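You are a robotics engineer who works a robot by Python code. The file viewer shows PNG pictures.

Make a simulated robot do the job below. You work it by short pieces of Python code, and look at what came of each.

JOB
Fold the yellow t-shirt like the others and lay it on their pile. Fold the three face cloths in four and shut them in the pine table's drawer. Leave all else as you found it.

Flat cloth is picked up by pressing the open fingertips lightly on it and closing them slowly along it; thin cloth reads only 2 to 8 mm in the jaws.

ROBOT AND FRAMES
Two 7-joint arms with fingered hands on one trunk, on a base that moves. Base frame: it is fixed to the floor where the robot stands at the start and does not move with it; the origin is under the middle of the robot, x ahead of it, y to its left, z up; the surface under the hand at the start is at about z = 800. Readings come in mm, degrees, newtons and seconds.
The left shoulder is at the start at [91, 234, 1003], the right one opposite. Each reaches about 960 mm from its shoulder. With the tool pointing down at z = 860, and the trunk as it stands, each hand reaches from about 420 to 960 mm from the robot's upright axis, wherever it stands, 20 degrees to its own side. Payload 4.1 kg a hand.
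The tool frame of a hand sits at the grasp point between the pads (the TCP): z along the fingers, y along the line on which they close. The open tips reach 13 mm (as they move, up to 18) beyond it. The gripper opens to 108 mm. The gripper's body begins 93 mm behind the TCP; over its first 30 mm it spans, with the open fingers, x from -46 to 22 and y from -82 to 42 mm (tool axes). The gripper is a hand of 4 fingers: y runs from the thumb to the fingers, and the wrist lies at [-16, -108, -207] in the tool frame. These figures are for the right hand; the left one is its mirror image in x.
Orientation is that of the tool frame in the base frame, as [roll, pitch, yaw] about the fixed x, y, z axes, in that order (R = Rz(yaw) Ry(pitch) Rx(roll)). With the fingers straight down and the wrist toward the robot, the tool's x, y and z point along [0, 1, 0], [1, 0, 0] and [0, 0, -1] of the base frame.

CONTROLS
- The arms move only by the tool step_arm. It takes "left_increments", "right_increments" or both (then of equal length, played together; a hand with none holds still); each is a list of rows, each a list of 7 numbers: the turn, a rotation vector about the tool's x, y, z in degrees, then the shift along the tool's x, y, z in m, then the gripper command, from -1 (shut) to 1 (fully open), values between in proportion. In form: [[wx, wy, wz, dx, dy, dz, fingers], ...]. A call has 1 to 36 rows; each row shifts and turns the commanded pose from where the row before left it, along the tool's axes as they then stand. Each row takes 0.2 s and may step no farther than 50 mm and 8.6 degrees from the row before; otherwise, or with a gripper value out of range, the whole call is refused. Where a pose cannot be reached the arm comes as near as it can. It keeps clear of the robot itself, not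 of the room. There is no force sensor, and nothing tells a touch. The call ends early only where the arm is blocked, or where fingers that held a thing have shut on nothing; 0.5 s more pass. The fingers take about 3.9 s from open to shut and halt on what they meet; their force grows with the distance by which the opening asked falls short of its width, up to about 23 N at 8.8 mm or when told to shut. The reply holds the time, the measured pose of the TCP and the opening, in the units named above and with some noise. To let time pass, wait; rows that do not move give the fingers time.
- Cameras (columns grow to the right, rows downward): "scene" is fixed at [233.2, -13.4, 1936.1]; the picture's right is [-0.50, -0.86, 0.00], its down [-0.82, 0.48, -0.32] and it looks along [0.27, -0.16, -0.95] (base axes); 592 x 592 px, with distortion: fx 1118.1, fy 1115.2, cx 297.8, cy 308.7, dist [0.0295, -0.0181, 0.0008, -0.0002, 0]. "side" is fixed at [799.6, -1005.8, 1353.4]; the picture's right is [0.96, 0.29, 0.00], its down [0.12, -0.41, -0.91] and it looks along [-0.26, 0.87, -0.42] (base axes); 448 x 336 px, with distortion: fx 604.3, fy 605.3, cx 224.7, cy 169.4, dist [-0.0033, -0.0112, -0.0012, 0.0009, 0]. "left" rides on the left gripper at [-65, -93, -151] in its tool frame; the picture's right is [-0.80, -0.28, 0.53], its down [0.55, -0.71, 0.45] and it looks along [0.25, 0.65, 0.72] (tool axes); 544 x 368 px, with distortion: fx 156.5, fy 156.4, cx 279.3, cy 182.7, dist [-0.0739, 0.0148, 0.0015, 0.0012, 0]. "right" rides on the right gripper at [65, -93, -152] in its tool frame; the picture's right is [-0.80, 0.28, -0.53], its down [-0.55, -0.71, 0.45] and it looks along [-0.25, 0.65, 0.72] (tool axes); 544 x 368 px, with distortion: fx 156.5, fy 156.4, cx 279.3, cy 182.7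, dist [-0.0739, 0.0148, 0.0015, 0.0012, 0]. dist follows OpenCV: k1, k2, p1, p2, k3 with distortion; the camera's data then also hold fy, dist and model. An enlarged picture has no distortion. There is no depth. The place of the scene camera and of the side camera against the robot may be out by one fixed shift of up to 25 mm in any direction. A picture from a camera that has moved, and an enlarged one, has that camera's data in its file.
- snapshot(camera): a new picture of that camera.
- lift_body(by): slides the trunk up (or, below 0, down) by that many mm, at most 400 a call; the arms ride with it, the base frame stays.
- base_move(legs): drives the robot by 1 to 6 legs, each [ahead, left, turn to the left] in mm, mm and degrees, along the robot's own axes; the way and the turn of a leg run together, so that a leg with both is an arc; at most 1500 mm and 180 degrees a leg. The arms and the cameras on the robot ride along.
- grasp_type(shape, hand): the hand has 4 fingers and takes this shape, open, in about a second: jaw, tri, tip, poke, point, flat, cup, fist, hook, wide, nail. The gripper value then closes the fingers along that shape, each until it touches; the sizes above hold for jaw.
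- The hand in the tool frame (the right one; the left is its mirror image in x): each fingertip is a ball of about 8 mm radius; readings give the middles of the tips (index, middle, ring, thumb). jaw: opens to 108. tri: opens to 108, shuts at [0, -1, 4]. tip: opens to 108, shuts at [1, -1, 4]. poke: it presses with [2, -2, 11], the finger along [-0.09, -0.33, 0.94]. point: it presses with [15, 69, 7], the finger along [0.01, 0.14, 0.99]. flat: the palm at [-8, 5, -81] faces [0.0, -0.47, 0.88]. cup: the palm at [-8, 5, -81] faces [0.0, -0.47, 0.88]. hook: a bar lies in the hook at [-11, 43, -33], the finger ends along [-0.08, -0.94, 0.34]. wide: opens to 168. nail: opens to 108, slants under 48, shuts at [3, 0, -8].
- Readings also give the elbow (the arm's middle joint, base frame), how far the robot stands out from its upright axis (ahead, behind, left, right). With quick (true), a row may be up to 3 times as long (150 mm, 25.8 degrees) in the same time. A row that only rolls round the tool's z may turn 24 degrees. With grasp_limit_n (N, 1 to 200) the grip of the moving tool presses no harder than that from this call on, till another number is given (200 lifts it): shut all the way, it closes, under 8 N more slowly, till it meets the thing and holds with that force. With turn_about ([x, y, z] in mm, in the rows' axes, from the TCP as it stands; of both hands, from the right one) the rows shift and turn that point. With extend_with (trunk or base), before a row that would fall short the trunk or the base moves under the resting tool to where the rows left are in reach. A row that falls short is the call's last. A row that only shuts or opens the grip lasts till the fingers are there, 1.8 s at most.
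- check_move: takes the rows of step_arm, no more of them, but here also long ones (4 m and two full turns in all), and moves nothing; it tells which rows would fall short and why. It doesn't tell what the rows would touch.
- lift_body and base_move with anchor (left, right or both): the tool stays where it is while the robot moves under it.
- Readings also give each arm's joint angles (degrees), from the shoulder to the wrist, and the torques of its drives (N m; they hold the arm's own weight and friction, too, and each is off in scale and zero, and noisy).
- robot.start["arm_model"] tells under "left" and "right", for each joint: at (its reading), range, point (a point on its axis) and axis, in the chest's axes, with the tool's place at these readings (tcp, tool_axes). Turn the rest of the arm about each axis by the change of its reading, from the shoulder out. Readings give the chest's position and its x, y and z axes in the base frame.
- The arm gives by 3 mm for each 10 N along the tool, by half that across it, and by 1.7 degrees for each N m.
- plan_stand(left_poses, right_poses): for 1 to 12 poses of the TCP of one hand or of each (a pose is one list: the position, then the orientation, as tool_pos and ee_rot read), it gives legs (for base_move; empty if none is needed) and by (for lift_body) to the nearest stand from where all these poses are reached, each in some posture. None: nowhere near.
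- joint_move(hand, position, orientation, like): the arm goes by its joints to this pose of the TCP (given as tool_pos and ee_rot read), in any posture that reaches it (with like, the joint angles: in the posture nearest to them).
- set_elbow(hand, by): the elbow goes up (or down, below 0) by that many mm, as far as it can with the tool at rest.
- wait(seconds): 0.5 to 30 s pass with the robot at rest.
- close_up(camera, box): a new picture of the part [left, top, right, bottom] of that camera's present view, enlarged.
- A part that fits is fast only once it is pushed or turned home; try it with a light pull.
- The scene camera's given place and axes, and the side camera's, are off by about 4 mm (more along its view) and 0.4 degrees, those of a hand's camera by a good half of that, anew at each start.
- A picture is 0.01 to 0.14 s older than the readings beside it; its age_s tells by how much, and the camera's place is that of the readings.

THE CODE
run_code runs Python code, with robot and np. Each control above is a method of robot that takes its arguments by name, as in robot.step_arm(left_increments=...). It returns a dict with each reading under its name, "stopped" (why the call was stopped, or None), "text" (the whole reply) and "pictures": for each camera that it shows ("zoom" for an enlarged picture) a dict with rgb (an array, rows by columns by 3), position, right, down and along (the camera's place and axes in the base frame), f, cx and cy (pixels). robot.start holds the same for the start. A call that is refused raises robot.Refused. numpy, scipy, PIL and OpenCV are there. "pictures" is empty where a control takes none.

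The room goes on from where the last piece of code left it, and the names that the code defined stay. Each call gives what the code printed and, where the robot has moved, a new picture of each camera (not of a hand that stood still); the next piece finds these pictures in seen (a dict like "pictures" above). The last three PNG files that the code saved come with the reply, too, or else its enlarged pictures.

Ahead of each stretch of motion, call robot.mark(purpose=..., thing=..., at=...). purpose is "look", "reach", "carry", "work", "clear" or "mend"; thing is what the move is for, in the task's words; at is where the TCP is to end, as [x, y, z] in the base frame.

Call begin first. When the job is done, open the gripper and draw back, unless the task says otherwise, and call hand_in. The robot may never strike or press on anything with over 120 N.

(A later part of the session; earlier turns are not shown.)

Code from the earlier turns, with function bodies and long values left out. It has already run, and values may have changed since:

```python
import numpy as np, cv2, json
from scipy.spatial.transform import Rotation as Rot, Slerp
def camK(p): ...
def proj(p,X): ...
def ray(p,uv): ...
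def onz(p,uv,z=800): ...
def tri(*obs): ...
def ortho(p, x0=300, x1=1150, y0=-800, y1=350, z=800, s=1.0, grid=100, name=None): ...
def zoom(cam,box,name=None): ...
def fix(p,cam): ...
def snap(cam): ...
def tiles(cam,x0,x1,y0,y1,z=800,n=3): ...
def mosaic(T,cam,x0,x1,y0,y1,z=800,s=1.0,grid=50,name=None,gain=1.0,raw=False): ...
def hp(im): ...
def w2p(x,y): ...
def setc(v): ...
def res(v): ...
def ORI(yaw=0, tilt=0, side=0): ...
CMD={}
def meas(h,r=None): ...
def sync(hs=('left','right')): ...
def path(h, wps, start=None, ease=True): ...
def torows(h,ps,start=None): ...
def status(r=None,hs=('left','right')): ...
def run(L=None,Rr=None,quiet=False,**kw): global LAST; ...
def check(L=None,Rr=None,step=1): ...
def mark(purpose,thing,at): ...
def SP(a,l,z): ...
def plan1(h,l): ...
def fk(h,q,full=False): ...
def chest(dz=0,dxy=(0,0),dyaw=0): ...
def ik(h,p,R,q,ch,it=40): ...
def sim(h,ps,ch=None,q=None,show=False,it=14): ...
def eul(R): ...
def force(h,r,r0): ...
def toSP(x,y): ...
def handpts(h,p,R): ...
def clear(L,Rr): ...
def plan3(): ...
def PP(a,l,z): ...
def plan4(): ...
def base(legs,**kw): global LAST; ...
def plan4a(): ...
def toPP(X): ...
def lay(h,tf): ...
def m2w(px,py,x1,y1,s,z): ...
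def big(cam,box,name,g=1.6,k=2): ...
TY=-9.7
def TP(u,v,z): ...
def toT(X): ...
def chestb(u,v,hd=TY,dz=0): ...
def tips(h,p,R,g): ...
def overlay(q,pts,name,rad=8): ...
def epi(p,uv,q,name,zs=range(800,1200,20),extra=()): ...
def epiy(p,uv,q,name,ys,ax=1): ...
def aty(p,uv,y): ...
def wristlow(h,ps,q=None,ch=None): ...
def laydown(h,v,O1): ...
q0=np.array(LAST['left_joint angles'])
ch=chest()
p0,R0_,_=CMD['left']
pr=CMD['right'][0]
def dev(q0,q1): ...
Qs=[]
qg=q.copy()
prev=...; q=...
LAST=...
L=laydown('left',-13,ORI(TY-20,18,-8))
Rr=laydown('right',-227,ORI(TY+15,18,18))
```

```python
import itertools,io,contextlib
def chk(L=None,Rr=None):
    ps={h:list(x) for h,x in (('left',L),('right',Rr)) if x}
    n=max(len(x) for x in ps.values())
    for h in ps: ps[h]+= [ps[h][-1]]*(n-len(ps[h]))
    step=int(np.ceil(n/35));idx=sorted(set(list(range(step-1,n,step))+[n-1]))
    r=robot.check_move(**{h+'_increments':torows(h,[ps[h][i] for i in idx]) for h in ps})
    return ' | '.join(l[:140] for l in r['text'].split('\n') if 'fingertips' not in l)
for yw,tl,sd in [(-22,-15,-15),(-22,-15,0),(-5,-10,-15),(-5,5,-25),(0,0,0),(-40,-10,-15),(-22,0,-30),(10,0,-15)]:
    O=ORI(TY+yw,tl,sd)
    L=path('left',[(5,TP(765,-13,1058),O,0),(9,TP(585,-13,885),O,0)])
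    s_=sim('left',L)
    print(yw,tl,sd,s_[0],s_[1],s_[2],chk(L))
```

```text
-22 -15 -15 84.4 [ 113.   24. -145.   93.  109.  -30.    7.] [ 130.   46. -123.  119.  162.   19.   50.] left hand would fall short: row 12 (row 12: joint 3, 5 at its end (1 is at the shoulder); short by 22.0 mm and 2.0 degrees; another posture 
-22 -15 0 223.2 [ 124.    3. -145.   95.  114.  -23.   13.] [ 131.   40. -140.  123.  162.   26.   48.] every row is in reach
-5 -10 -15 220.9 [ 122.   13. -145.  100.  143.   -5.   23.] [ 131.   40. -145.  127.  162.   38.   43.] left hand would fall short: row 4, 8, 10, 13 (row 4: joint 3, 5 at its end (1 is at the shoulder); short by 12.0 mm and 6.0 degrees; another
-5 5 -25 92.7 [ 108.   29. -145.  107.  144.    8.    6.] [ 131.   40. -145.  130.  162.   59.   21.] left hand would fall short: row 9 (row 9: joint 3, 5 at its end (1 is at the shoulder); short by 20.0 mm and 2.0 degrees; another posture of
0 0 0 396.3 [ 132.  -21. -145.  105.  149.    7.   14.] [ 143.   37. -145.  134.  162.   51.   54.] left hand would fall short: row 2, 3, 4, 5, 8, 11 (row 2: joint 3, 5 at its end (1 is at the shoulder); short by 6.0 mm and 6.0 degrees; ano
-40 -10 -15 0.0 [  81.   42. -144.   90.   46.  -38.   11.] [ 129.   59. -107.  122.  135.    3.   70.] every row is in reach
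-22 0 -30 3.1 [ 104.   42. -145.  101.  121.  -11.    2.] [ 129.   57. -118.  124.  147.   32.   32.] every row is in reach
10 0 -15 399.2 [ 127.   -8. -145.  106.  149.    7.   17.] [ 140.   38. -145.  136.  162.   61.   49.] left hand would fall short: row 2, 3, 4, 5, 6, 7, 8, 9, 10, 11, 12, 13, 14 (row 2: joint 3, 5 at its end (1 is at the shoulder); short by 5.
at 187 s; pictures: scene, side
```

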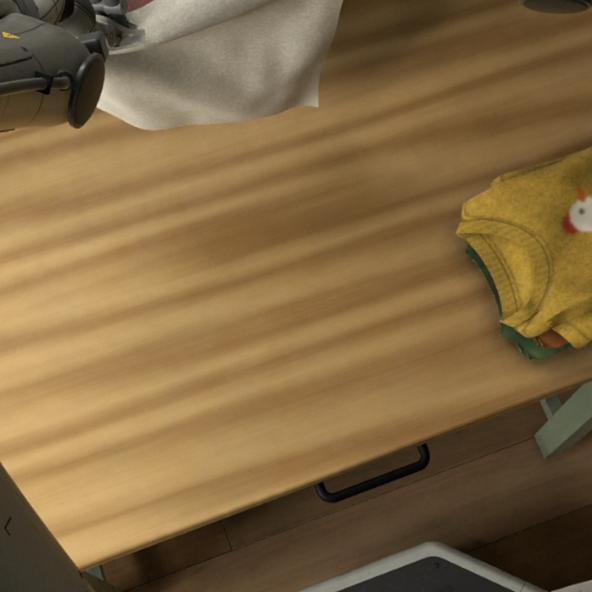

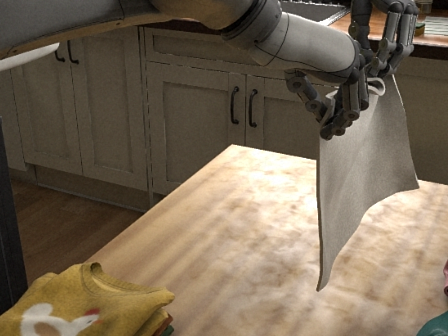

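```python
mark('work','white face cloth',TP(585,-13,885))
O=ORI(TY-40,-10,-15)
L=path('left',[(6,TP(768,-13,1062),O,0)]);Rr=path('right',[(6,TP(768,-227,1062),None,0)])
r=run(L,Rr)
if r['left_joint angles'][5]<-3:
    LAST=robot.set_elbow(hand='left',by=-220);status()
```

```text
left pos [ 754.3 -141.4 1061.8] err [-0.5  0.8 -0.2] roterr [-0.1 -0.1 -0. ] gap 0.0 q [109.1, 48.9, -115.1, 89.1, 132.8, -34.3, 4.3] elb [520.0, 159.0, 1428.0]
right pos [ 718.2 -352.2 1062.2] err [-0.6  1.   0.2] roterr [ 0.2  0.  -0.1] gap 0.2 q [61.3, 55.4, -58.1, 109.6, 59.2, -49.4, 63.3] elb [330.0, -674.0, 1197.1]
t 188.7 stopped None
left pos [ 754.  -141.3 1062. ] err [-0.8  0.9  0. ] roterr [-0.1 -0.1  0.1] gap 0.0 q [67.9, 46.4, -50.5, 92.4, 84.7, -73.6, 21.7] elb [531.0, 214.0, 1209.0]
right pos [ 718.6 -352.  1062.3] err [-0.2  1.2  0.3] roterr [ 0.2  0.  -0.1] gap 0.2 q [61.3, 55.4, -58.1, 109.6, 59.3, -49.4, 63.2] elb [330.0, -674.0, 1196.0]
t 190.7 stopped None
at 191 s; pictures: scene, right, left, side
```

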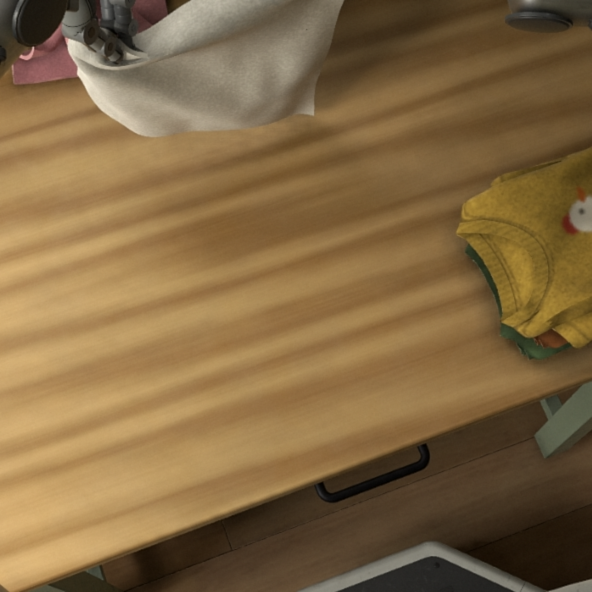

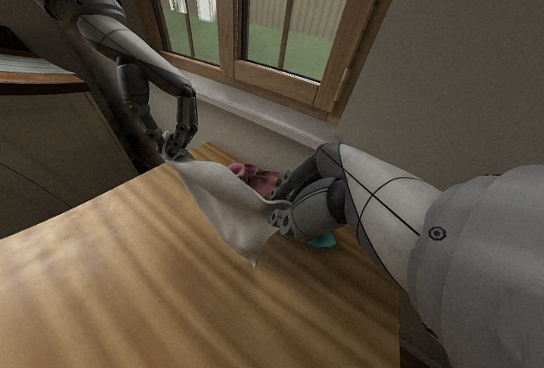

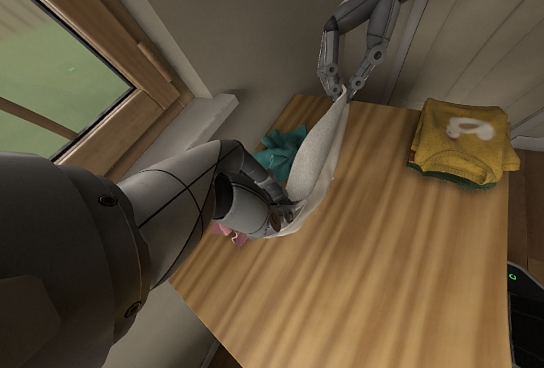

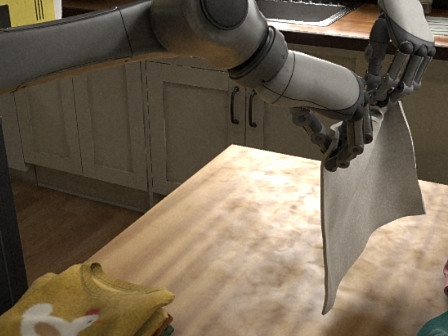

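```python
def laydown(h,v,O1):
    return path(h,[(3,TP(725,v,1035),None,0),(10,TP(550,v,865),O1,0)])
L=laydown('left',-12,ORI(TY-20,15,-10));Rr=laydown('right',-228,ORI(TY+15,15,15))
sl,sr=sim('left',L),sim('right',Rr);print(clear(L,Rr),sl,sr,chk(L,Rr))
if sl[0]<3 and sr[0]<3:
    r=run(L,Rr)
def mosT(T,cam,u0,u1,v0,v1,z=804,s=2,grid=50,name=None,gain=1.0):
    # rectified view in the table's frame: up = +u, left = +v
    Rz=Rot.from_euler('z',-TY,degrees=True).as_matrix();T2=[]
    for p in T:
        q=dict(fix(p,cam))
        for k in('position','right','down','along'): q[k]=Rz@np.array(q[k])
        T2.append(q)
    return mosaic(T2,None,u0,u1,v0,v1,z=z,s=s,grid=grid,name=name,gain=gain)
def viewT(cam,u0,u1,v0,v1,name,z=804,s=2,n=2,gain=1.0,grid=50):
    C=np.array([TP(u,v,0) for u in(u0,u1) for v in(v0,v1)])
    T=tiles(cam,C[:,0].min(),C[:,0].max(),C[:,1].min(),C[:,1].max(),z=z,n=n)
    mosT(T,cam,u0,u1,v0,v1,z=z,s=s,name=name,gain=gain,grid=grid);return T
viewT('scene',480,900,-330,100,'z1.png');c=big('side',[180,130,448,336],'z3.png',1.0,2)
```

```text
(167, 0, (np.int64(1), np.int64(0))) (np.float64(0.0), array([ 14.,  46., -57.,  93.,  -2., -73.,  22.]), array([ 67.,  55., -51., 133.,  85., -56.,  64.]), np.float64(13.0)) (np.float64(0.0), array([ 20.,  51., -64., 110.,  -7., -54.,  63.]), array([ 60.,  58., -58., 131.,  59., -49.,  79.]), np.float64(8.0)) every row is in reach
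left pos [ 539.2 -104.5  864.4] err [-0.9 -0.  -0.6] roterr [-0.1  0.2 -0.2] gap 0.0 q [12.0, 46.3, -54.0, 132.1, -0.9, -56.3, 60.2] elb [293.0, 325.0, 983.0]
right pos [ 504.  -316.8  865.3] err [0.3 0.6 0.3] roterr [ 0.2 -0.1  0.1] gap 0.1 q [19.3, 50.9, -64.0, 130.4, -7.2, -53.5, 78.6] elb [153.0, -672.1, 1015.0]
t 195.3 stopped None
at 195 s; pictures: scene, right, left, side, z1.png, z3.png
```

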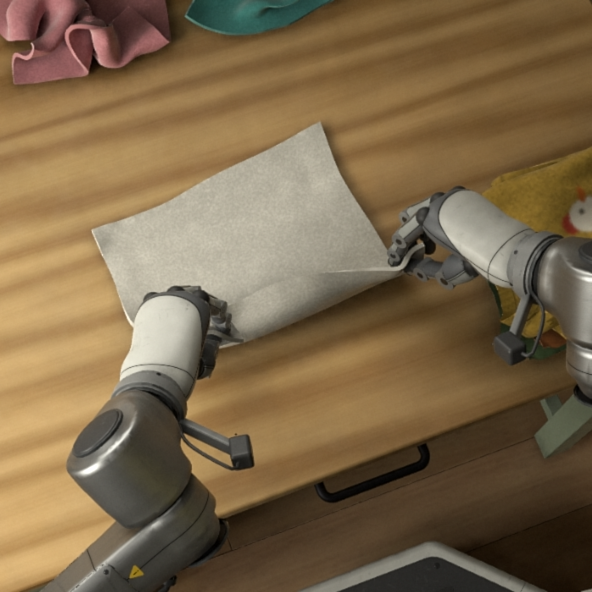

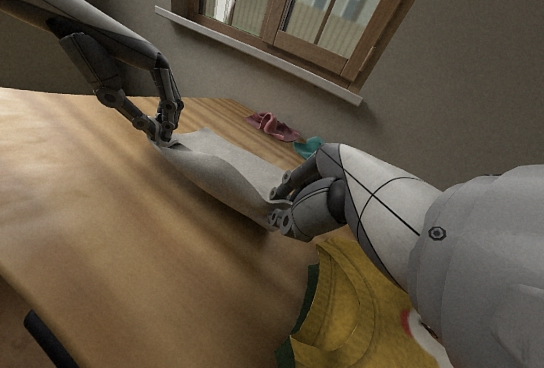

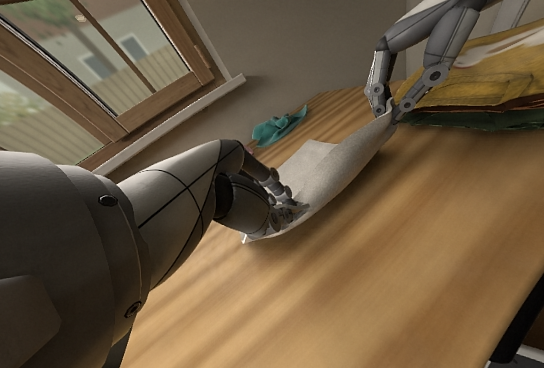

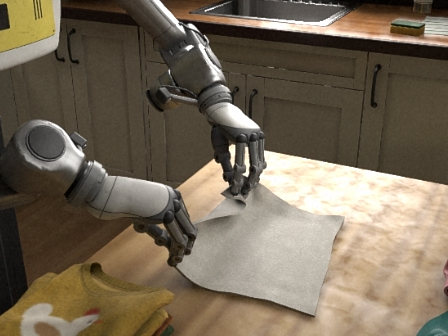

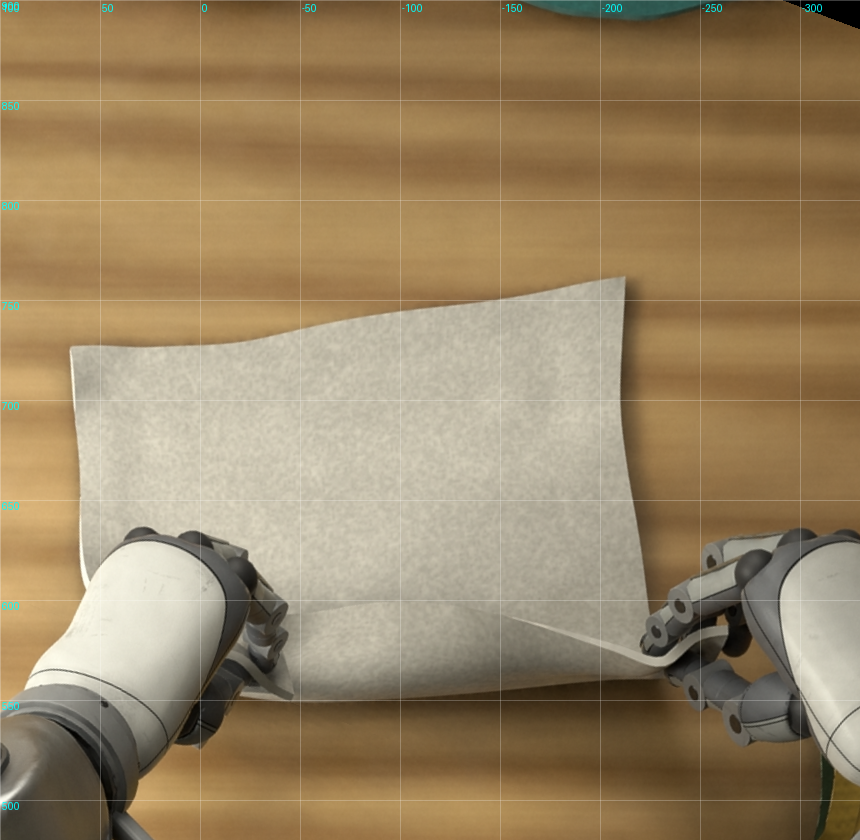

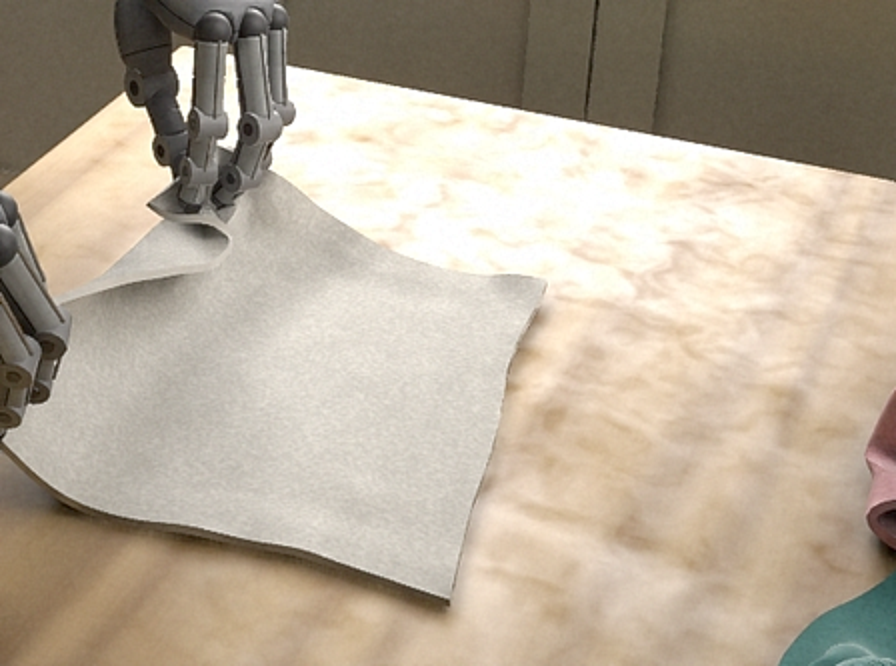

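```python
a=big('left',[220,150,350,270],'z1.png',1.0,2);b=big('right',[130,100,250,200],'z2.png',1.3,2);c=big('side',[205,160,295,230],'z3.png',1.0,2)
print(LAST['left_fingertips'],LAST['right_fingertips'])
```

```text
[[-11.8, 8.1, 4.3], [10.8, 8.4, 5.1], [26.2, 0.9, -1.9], [-2.0, -2.1, 2.0]] [[11.4, 9.6, 5.5], [-10.6, 7.9, 4.3], [-27.0, 2.7, -0.3], [2.3, -1.5, 0.8]]
at 195 s; pictures: z1.png, z2.png, z3.png
```

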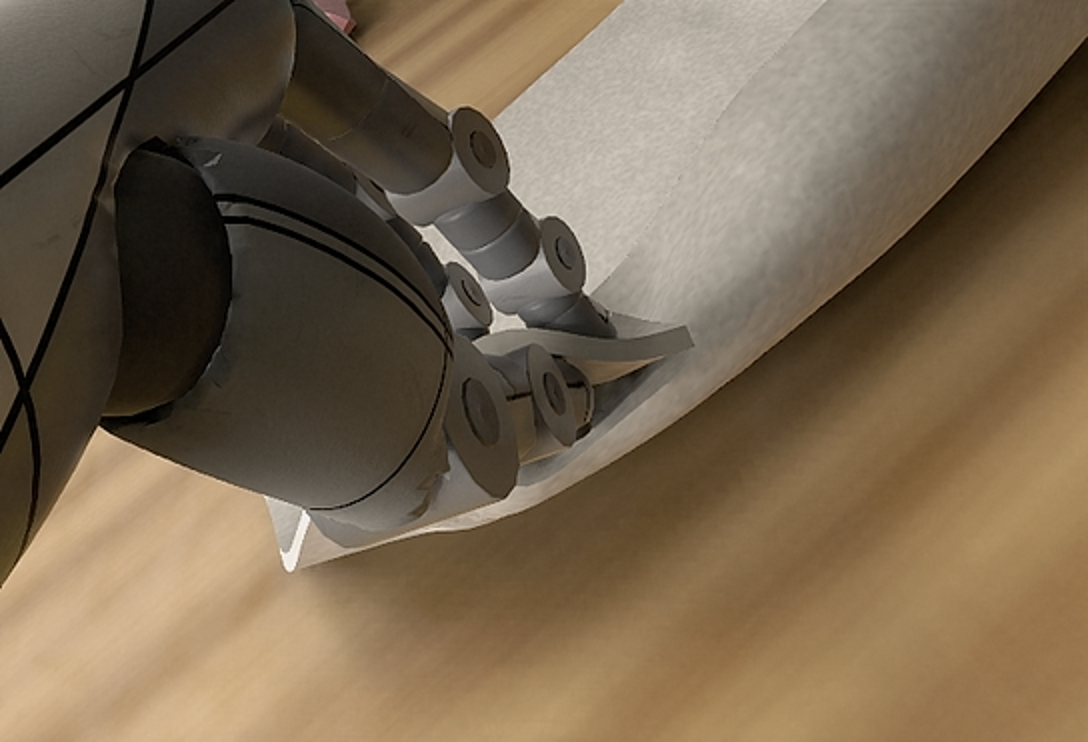

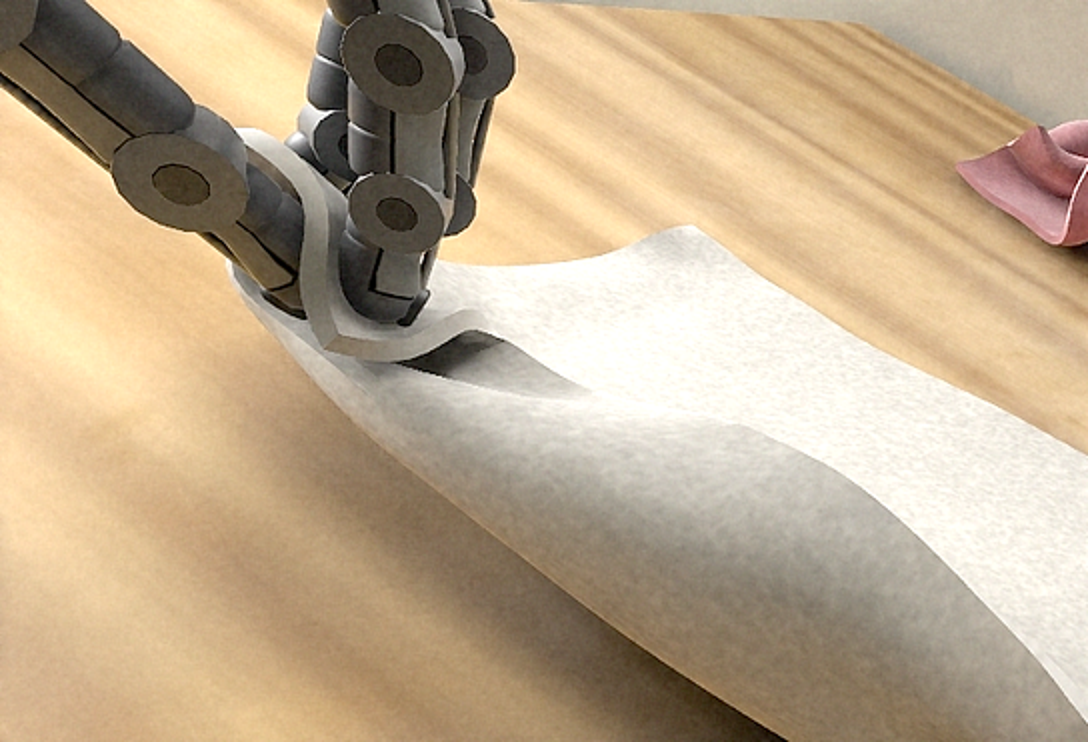

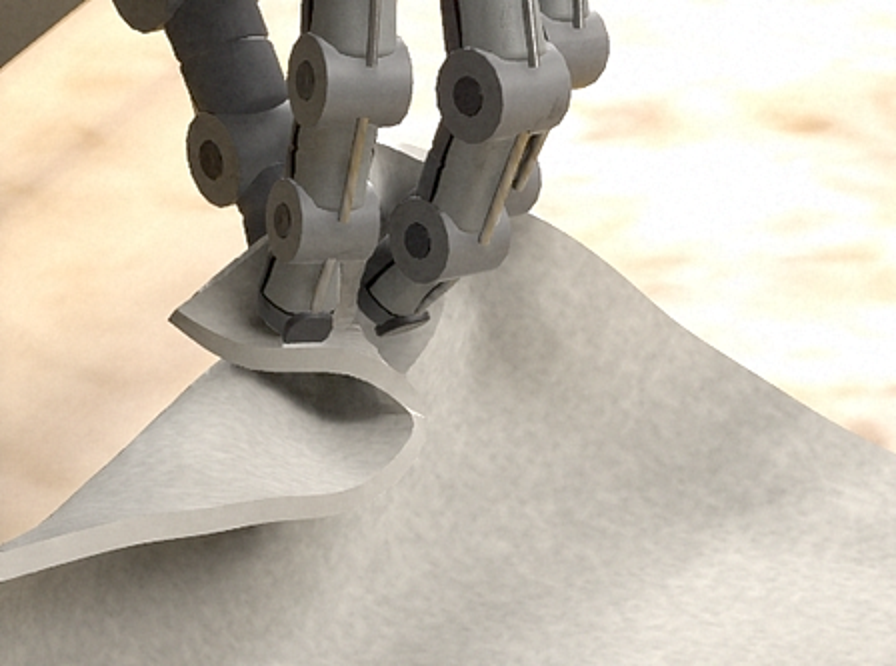

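```python
mark('work','white face cloth',TP(482,8,822))
L=path('left',[(14,TP(484,8,824),ORI(TY-100,0,18),0)])
Rr=path('right',[(14,TP(508,-226,830),ORI(TY+30,15,10),0)])
sl,sr=sim('left',L),sim('right',Rr);ck=chk(L,Rr);print(clear(L,Rr),sl,sr,ck)
if sl[0]<3 and sr[0]<3 and 'short' not in ck:
    r=run(L,Rr)
    viewT('scene',420,820,-330,100,'z1.png');c=big('side',[160,150,360,320],'z3.png',1.0,2);b=big('right',[130,80,290,230],'z2.png',1.3,2)
```

```text
(164, 9, (np.int64(1), np.int64(1))) (np.float64(0.0), array([  13.,   47., -101.,  131.,   -1.,  -56.,   -0.]), array([ 53.,  66., -54., 132.,  25., -24.,  60.]), np.float64(7.0)) (np.float64(0.0), array([ 19.,  51., -71., 128.,  -9., -53.,  71.]), array([ 20.,  55., -64., 130.,  -7., -43.,  78.]), np.float64(1.0)) every row is in reach
Traceback (most recent call last):
  File "code90", line 7, in <module>
    r=run(L,Rr)
  File "code9", line 49, in run
    assert np.linalg.norm(a[:,:3],axis=1).max()<=8.6*m and np.linalg.norm(a[:,3:6],axis=1).max()<=0.05*m,(h,np.linalg.norm(a[:,:3],axis=1).max(),np.linalg.norm(a[:,3:6],axis=1).max())
           ^^^^^^^^^^^^^^^^^^^^^^^^^^^^^^^^^^^^^^^^^^^^^^^^^^^^^^^^^^^^^^^^^^^^^^^^^^^^^^^^^^^^^^^^^^^^^
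AssertionError: ('left', np.float64(8.679031945727234), np.float64(0.00853769230552771))
at 195 s; pictures: scene, side
```

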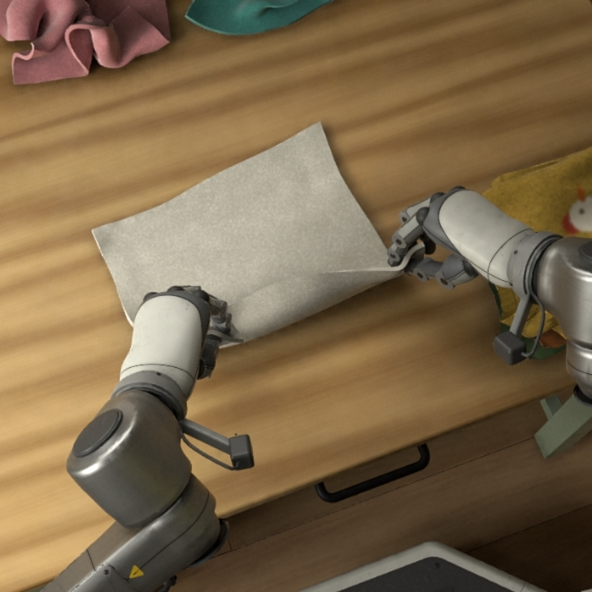

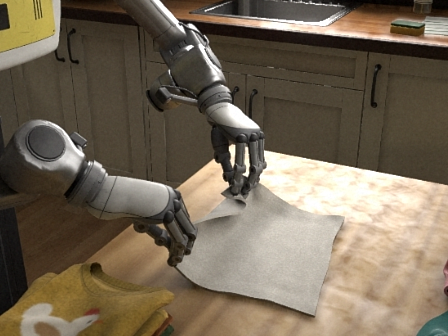

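```python
def retime(L,Rr):
    ps={h:list(x) for h,x in (('left',L),('right',Rr)) if x}
    n=max(len(x) for x in ps.values())
    for h in ps: ps[h]=[tuple(CMD[h])]+ps[h]+[ps[h][-1]]*(n-len(ps[h]))
    cost=np.ones(n)
    for h in ps:
        for i in range(n):
            a_,b_=ps[h][i],ps[h][i+1]
            cost[i]=max(cost[i],np.linalg.norm(a_[0]-b_[0])/47,np.degrees((a_[1].inv()*b_[1]).magnitude())/8.1)
    if cost.max()>1:
        T=np.r_[0,np.cumsum(cost)];m=int(np.ceil(T[-1]));ts=np.interp(np.arange(1,m+1)*T[-1]/m,T,np.arange(n+1))
        for h in ps:
            P=np.array([x[0] for x in ps[h]]);G=[x[2] for x in ps[h]];Rs=Slerp(np.arange(n+1),Rot.concatenate([x[1] for x in ps[h]]))(np.clip(ts,0,n))
            ps[h]=[None]+[(np.array([np.interp(t,np.arange(n+1),P[:,k]) for k in range(3)]),Rs[i],np.interp(t,np.arange(n+1),G)) for i,t in enumerate(ts)]
    return (ps['left'][1:] if 'left' in ps else None),(ps['right'][1:] if 'right' in ps else None)
def go(L=None,Rr=None,force=False,**kw):
    L,Rr=retime(L,Rr);ok=True
    cl=clear(L or [tuple(CMD['left'])],Rr or [tuple(CMD['right'])]);ck=chk(L,Rr);print('clear',cl[0],ck)
    if cl[0]<5 or 'short' in ck: ok=False
    for h,x in(('left',L),('right',Rr)):
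        if x:
            s_=sim(h,x,it=8);print(h,s_[0],s_[1],s_[2])
            if s_[2][5]>-8: ok=False;print('wrist near singular')
    if ok or force: return run(L,Rr,**kw)
    print('NOT RUN');return None
L=path('left',[(14,TP(484,3,824),ORI(TY-100,0,18),0)])
Rr=path('right',[(14,TP(508,-226,830),ORI(TY+30,15,10),0)])
r=go(L,Rr)
viewT('scene',420,820,-330,100,'z1.png');c=big('side',[160,150,360,320],'z3.png',1.0,2);b=big('right',[130,80,290,230],'z2.png',1.3,2)
```

```text
clear 160 every row is in reach
left 0.0 [ 13.  46. -99. 131.  -1. -56.  -1.] [ 52.  65. -54. 132.  26. -25.  60.]
right 0.0 [ 19.  51. -70. 129.  -9. -53.  70.] [ 20.  55. -64. 130.  -7. -43.  78.]
left pos [477.1 -78.4 824.1] err [-0.5  0.2  0.1] roterr [-0.2 -0.2  0.1] gap 0.0 q [51.0, 65.4, -98.9, 132.7, 24.6, -25.8, -0.7] elb [435.0, 349.0, 1169.0]
right pos [ 462.6 -307.1  830.2] err [-0.1  1.3  0.2] roterr [-0.2 -0.2 -0. ] gap 0.0 q [18.3, 54.3, -69.7, 129.3, -9.3, -43.8, 69.7] elb [138.0, -685.0, 1026.0]
t 198.8 stopped None
at 199 s; pictures: scene, right, left, side, z1.png, z3.png, z2.png
```

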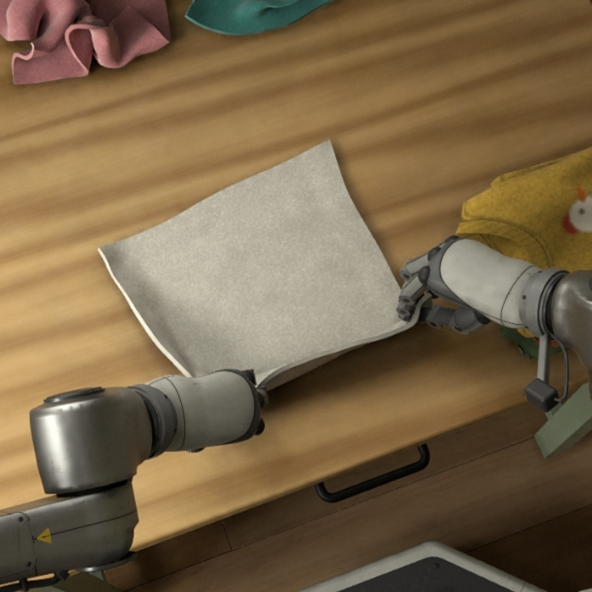

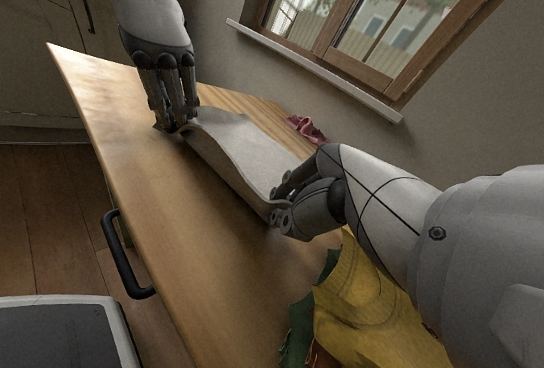

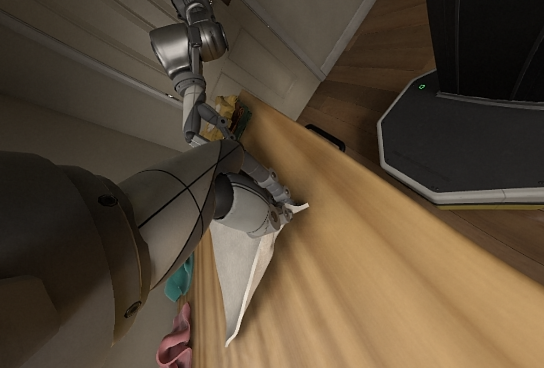

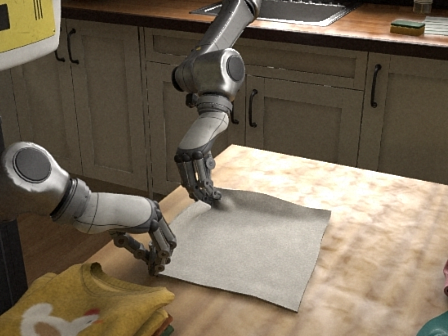

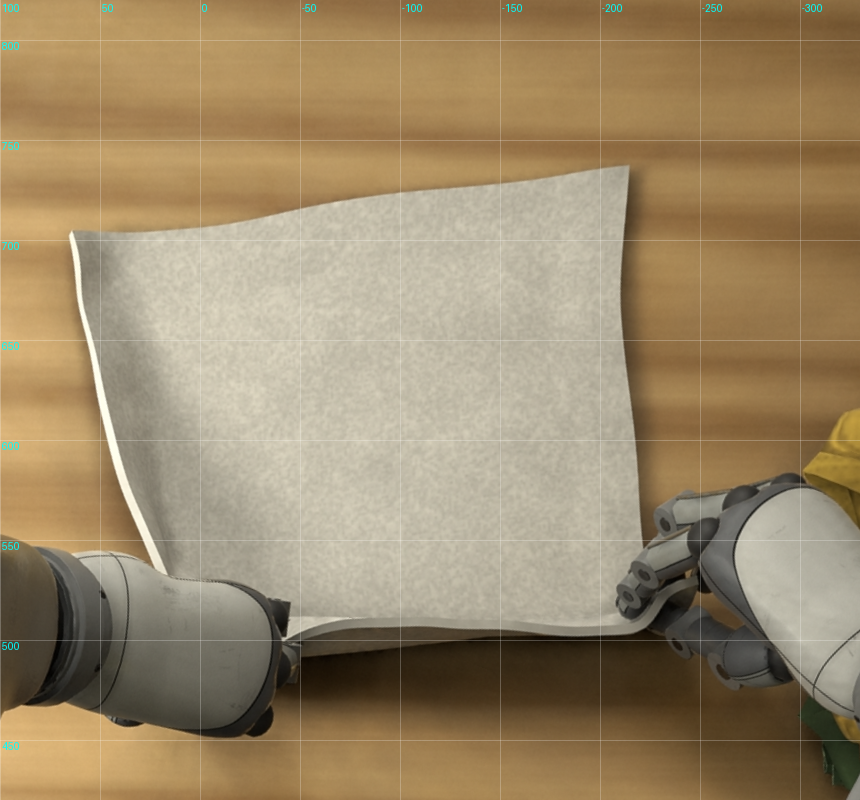

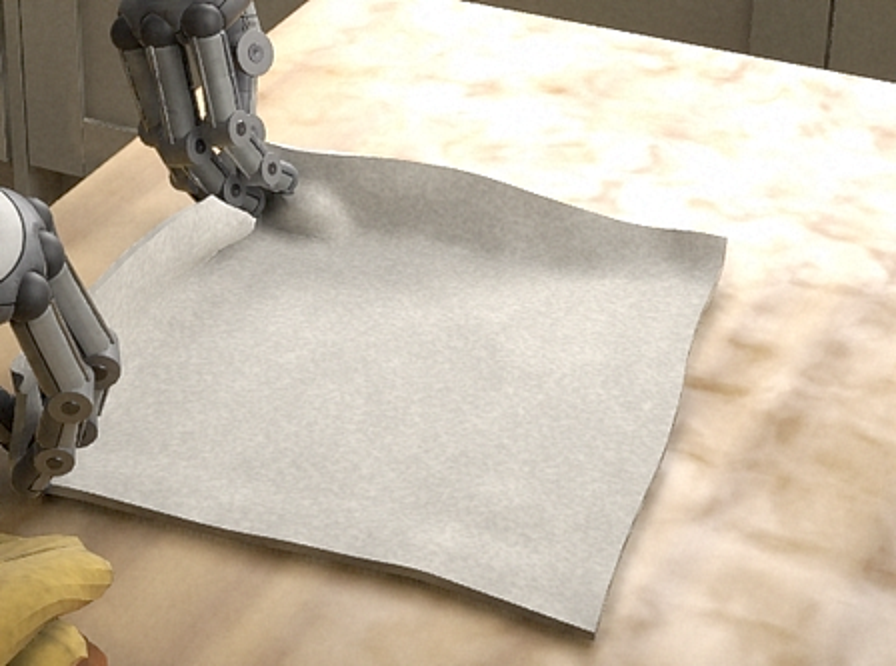

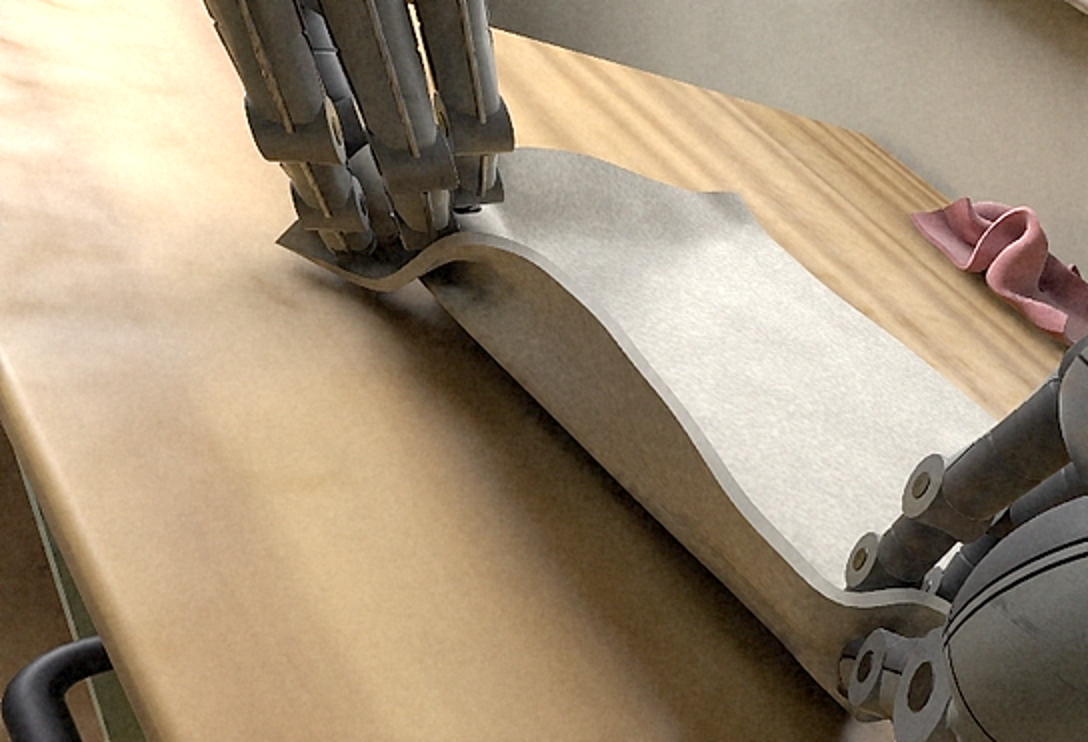

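```python
L=path('left',[(6,TP(484,6,826),None,26),(4,TP(484,12,872),ORI(TY-88,0,12),28),(8,TP(478,22,885),ORI(TY-35,10,-5),28)])
r=go(L,None)
viewT('scene',400,800,-330,100,'z1.png');a=big('left',[240,150,400,310],'z3.png',1.0,2);b=big('right',[110,80,270,230],'z2.png',1.3,2)
```

```text
clear 161 every row is in reach
left 9.8 [  20.   65. -100.  132.    2.  -51.   -1.] [ 54.  70. -68. 142.  30. -25.  62.]
left pos [475.1 -58.3 884.8] err [ 0.2  0.6 -0.2] roterr [-0.2 -0.1 -0.1] gap 28.6 q [18.7, 65.2, -66.5, 143.0, 2.1, -50.3, 60.9] elb [318.0, 396.0, 1086.0]
t 204.3 stopped None
at 204 s; pictures: scene, left, side, z1.png, z3.png, z2.png
```

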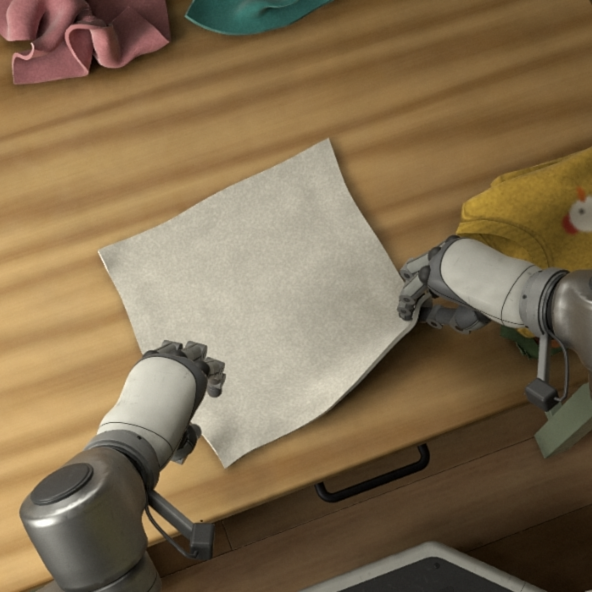

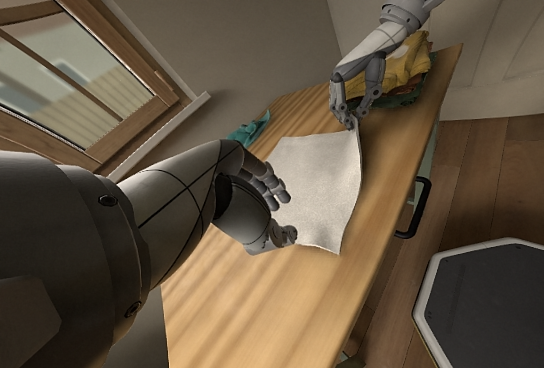

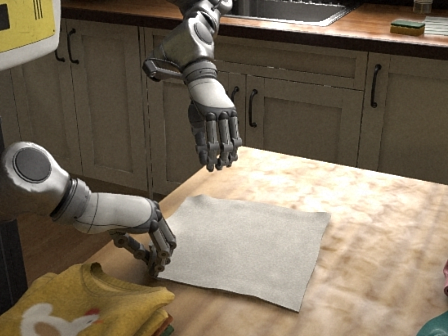

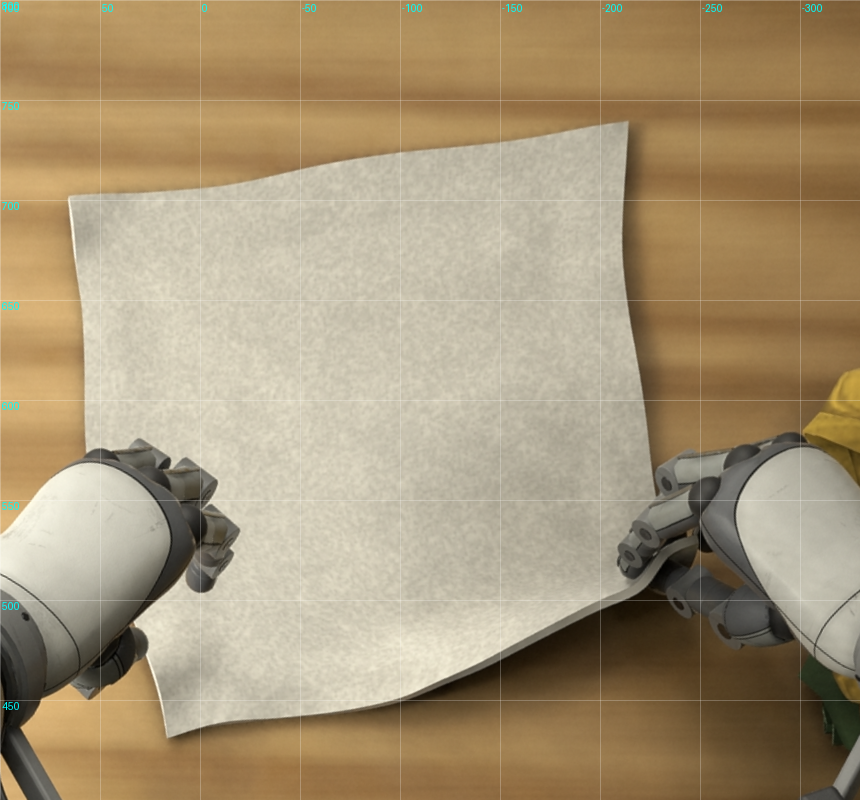

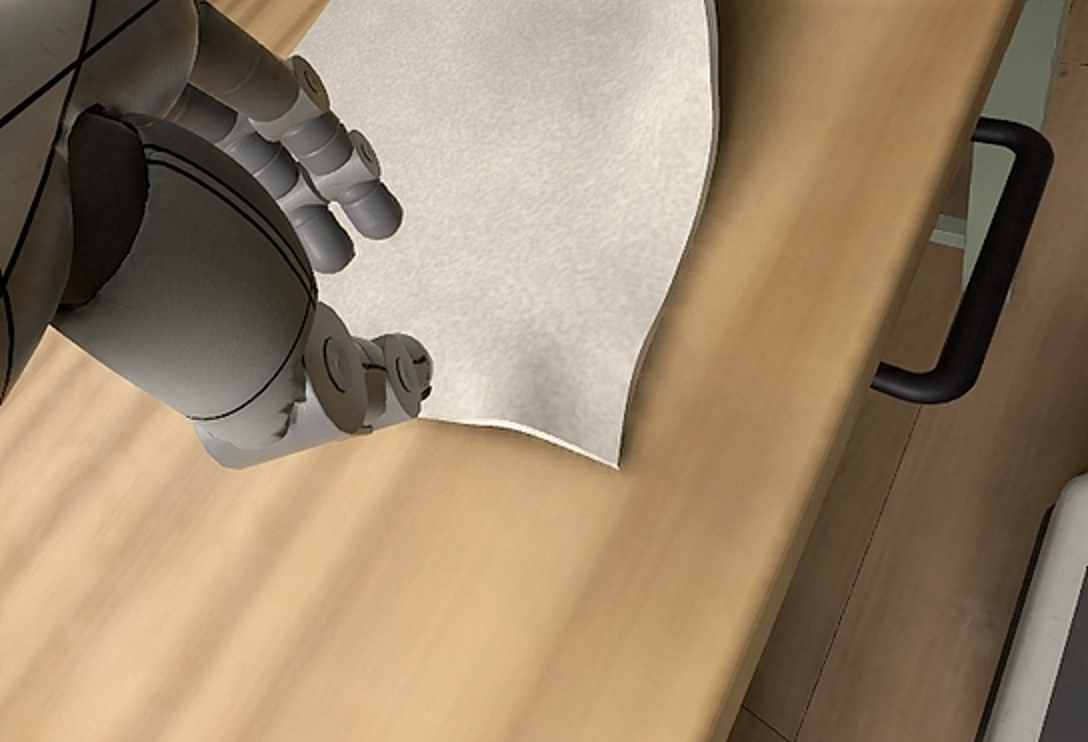

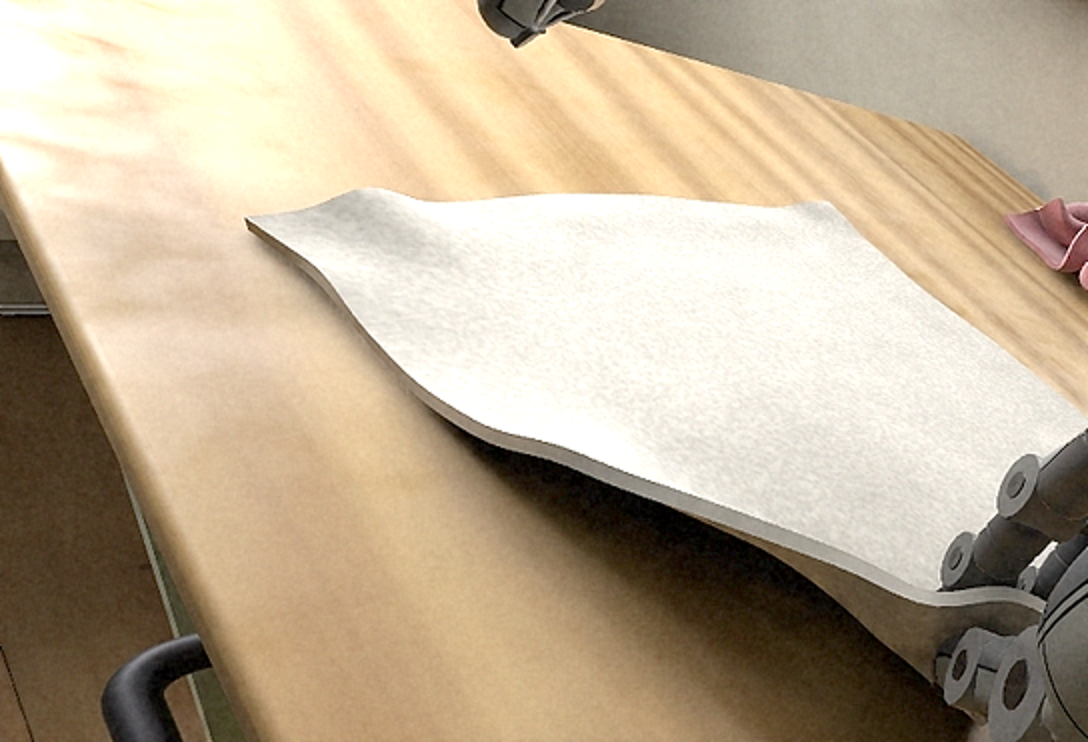

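```python
X,e=tri((a,(619,467)),(b,(246,219)));print(toT(X),e)
X2,e=tri((a,(505,422)),(b,(368,188)));print(toT(X2),e)
hd=-30;hv=np.array([np.cos(np.radians(hd)),np.sin(np.radians(hd))])
Ct=toT(X)[:2];g=Ct+np.array([0,-5])+hv*15
print(g,[toT(x) for x in tips('left',TP(*g,812.5),ORI(TY+hd,3),28)])
L=path('left',[(4,TP(*(g-hv*6),838),ORI(TY+hd,3),28),(3,TP(*g,812.5),None,28)])
print(sim('left',L),chk(L))
```

```text
[429.9  18.3 803.1] [0.7, 0.7]
[462.   25.5 812.9] [0.5, 0.5]
[442.89038106   5.8       ] [array([457.8, -12.7, 809.7]), array([467.1,   3.4, 809.7]), array([475.4,  18.2, 813.7]), array([424.7,  18. , 808.8])]
(np.float64(22.9), array([ 17.,  54., -76., 138.,  -7., -69.,  62.]), array([ 20.,  64., -68., 142.,   1., -54.,  64.]), np.float64(7.0)) every row is in reach
at 204 s; pictures: scene, side
```

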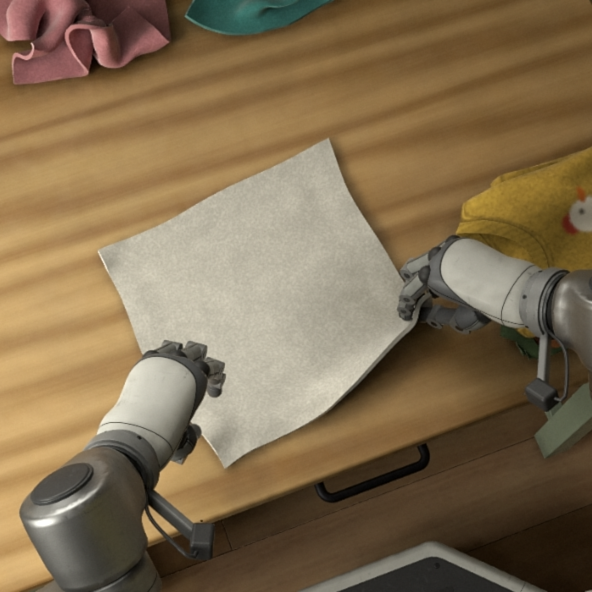

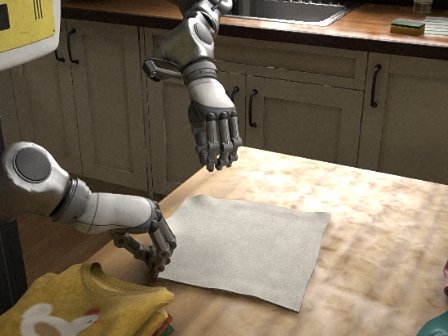

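```python
hd=-25;hv=np.array([np.cos(np.radians(hd)),np.sin(np.radians(hd))])
g=Ct+np.array([1,-9])+hv*24
mark('reach','white face cloth',TP(*g,812.5))
L=path('left',[(4,TP(*g,836),ORI(TY+hd,2),34),(3,TP(*g,812.5),None,34)])
L+=path('left',[(10,None,None,0),(1,None,None,0)],start=L[-1],ease=False)
r=go(L,None);print(r['left_fingertips'])
a=big('left',[240,150,360,270],'z3.png',1.0,1);b=big('right',[110,80,270,230],'z2.png',1.3,2)
viewT('scene',400,800,-330,100,'z1.png')
```

```text
clear 178 every row is in reach
left 13.7 [ 17.  50. -74. 137.  -6. -75.  62.] [ 20.  63. -68. 142.   2. -55.  65.]
left pos [446.1 -76.8 813.9] err [0.1 0.3 1.4] roterr [-0.2 -0.1 -0.2] gap 4.8 q [16.8, 50.5, -73.7, 137.4, -6.6, -71.3, 64.7] elb [312.0, 338.0, 1005.0]
t 208.9 stopped None
[[-8.5, 8.9, 3.7], [10.3, 6.9, 2.7], [26.9, 6.1, 1.7], [-2.5, 0.7, -1.8]]
at 210 s; pictures: scene, left, side, z3.png, z2.png, z1.png
```

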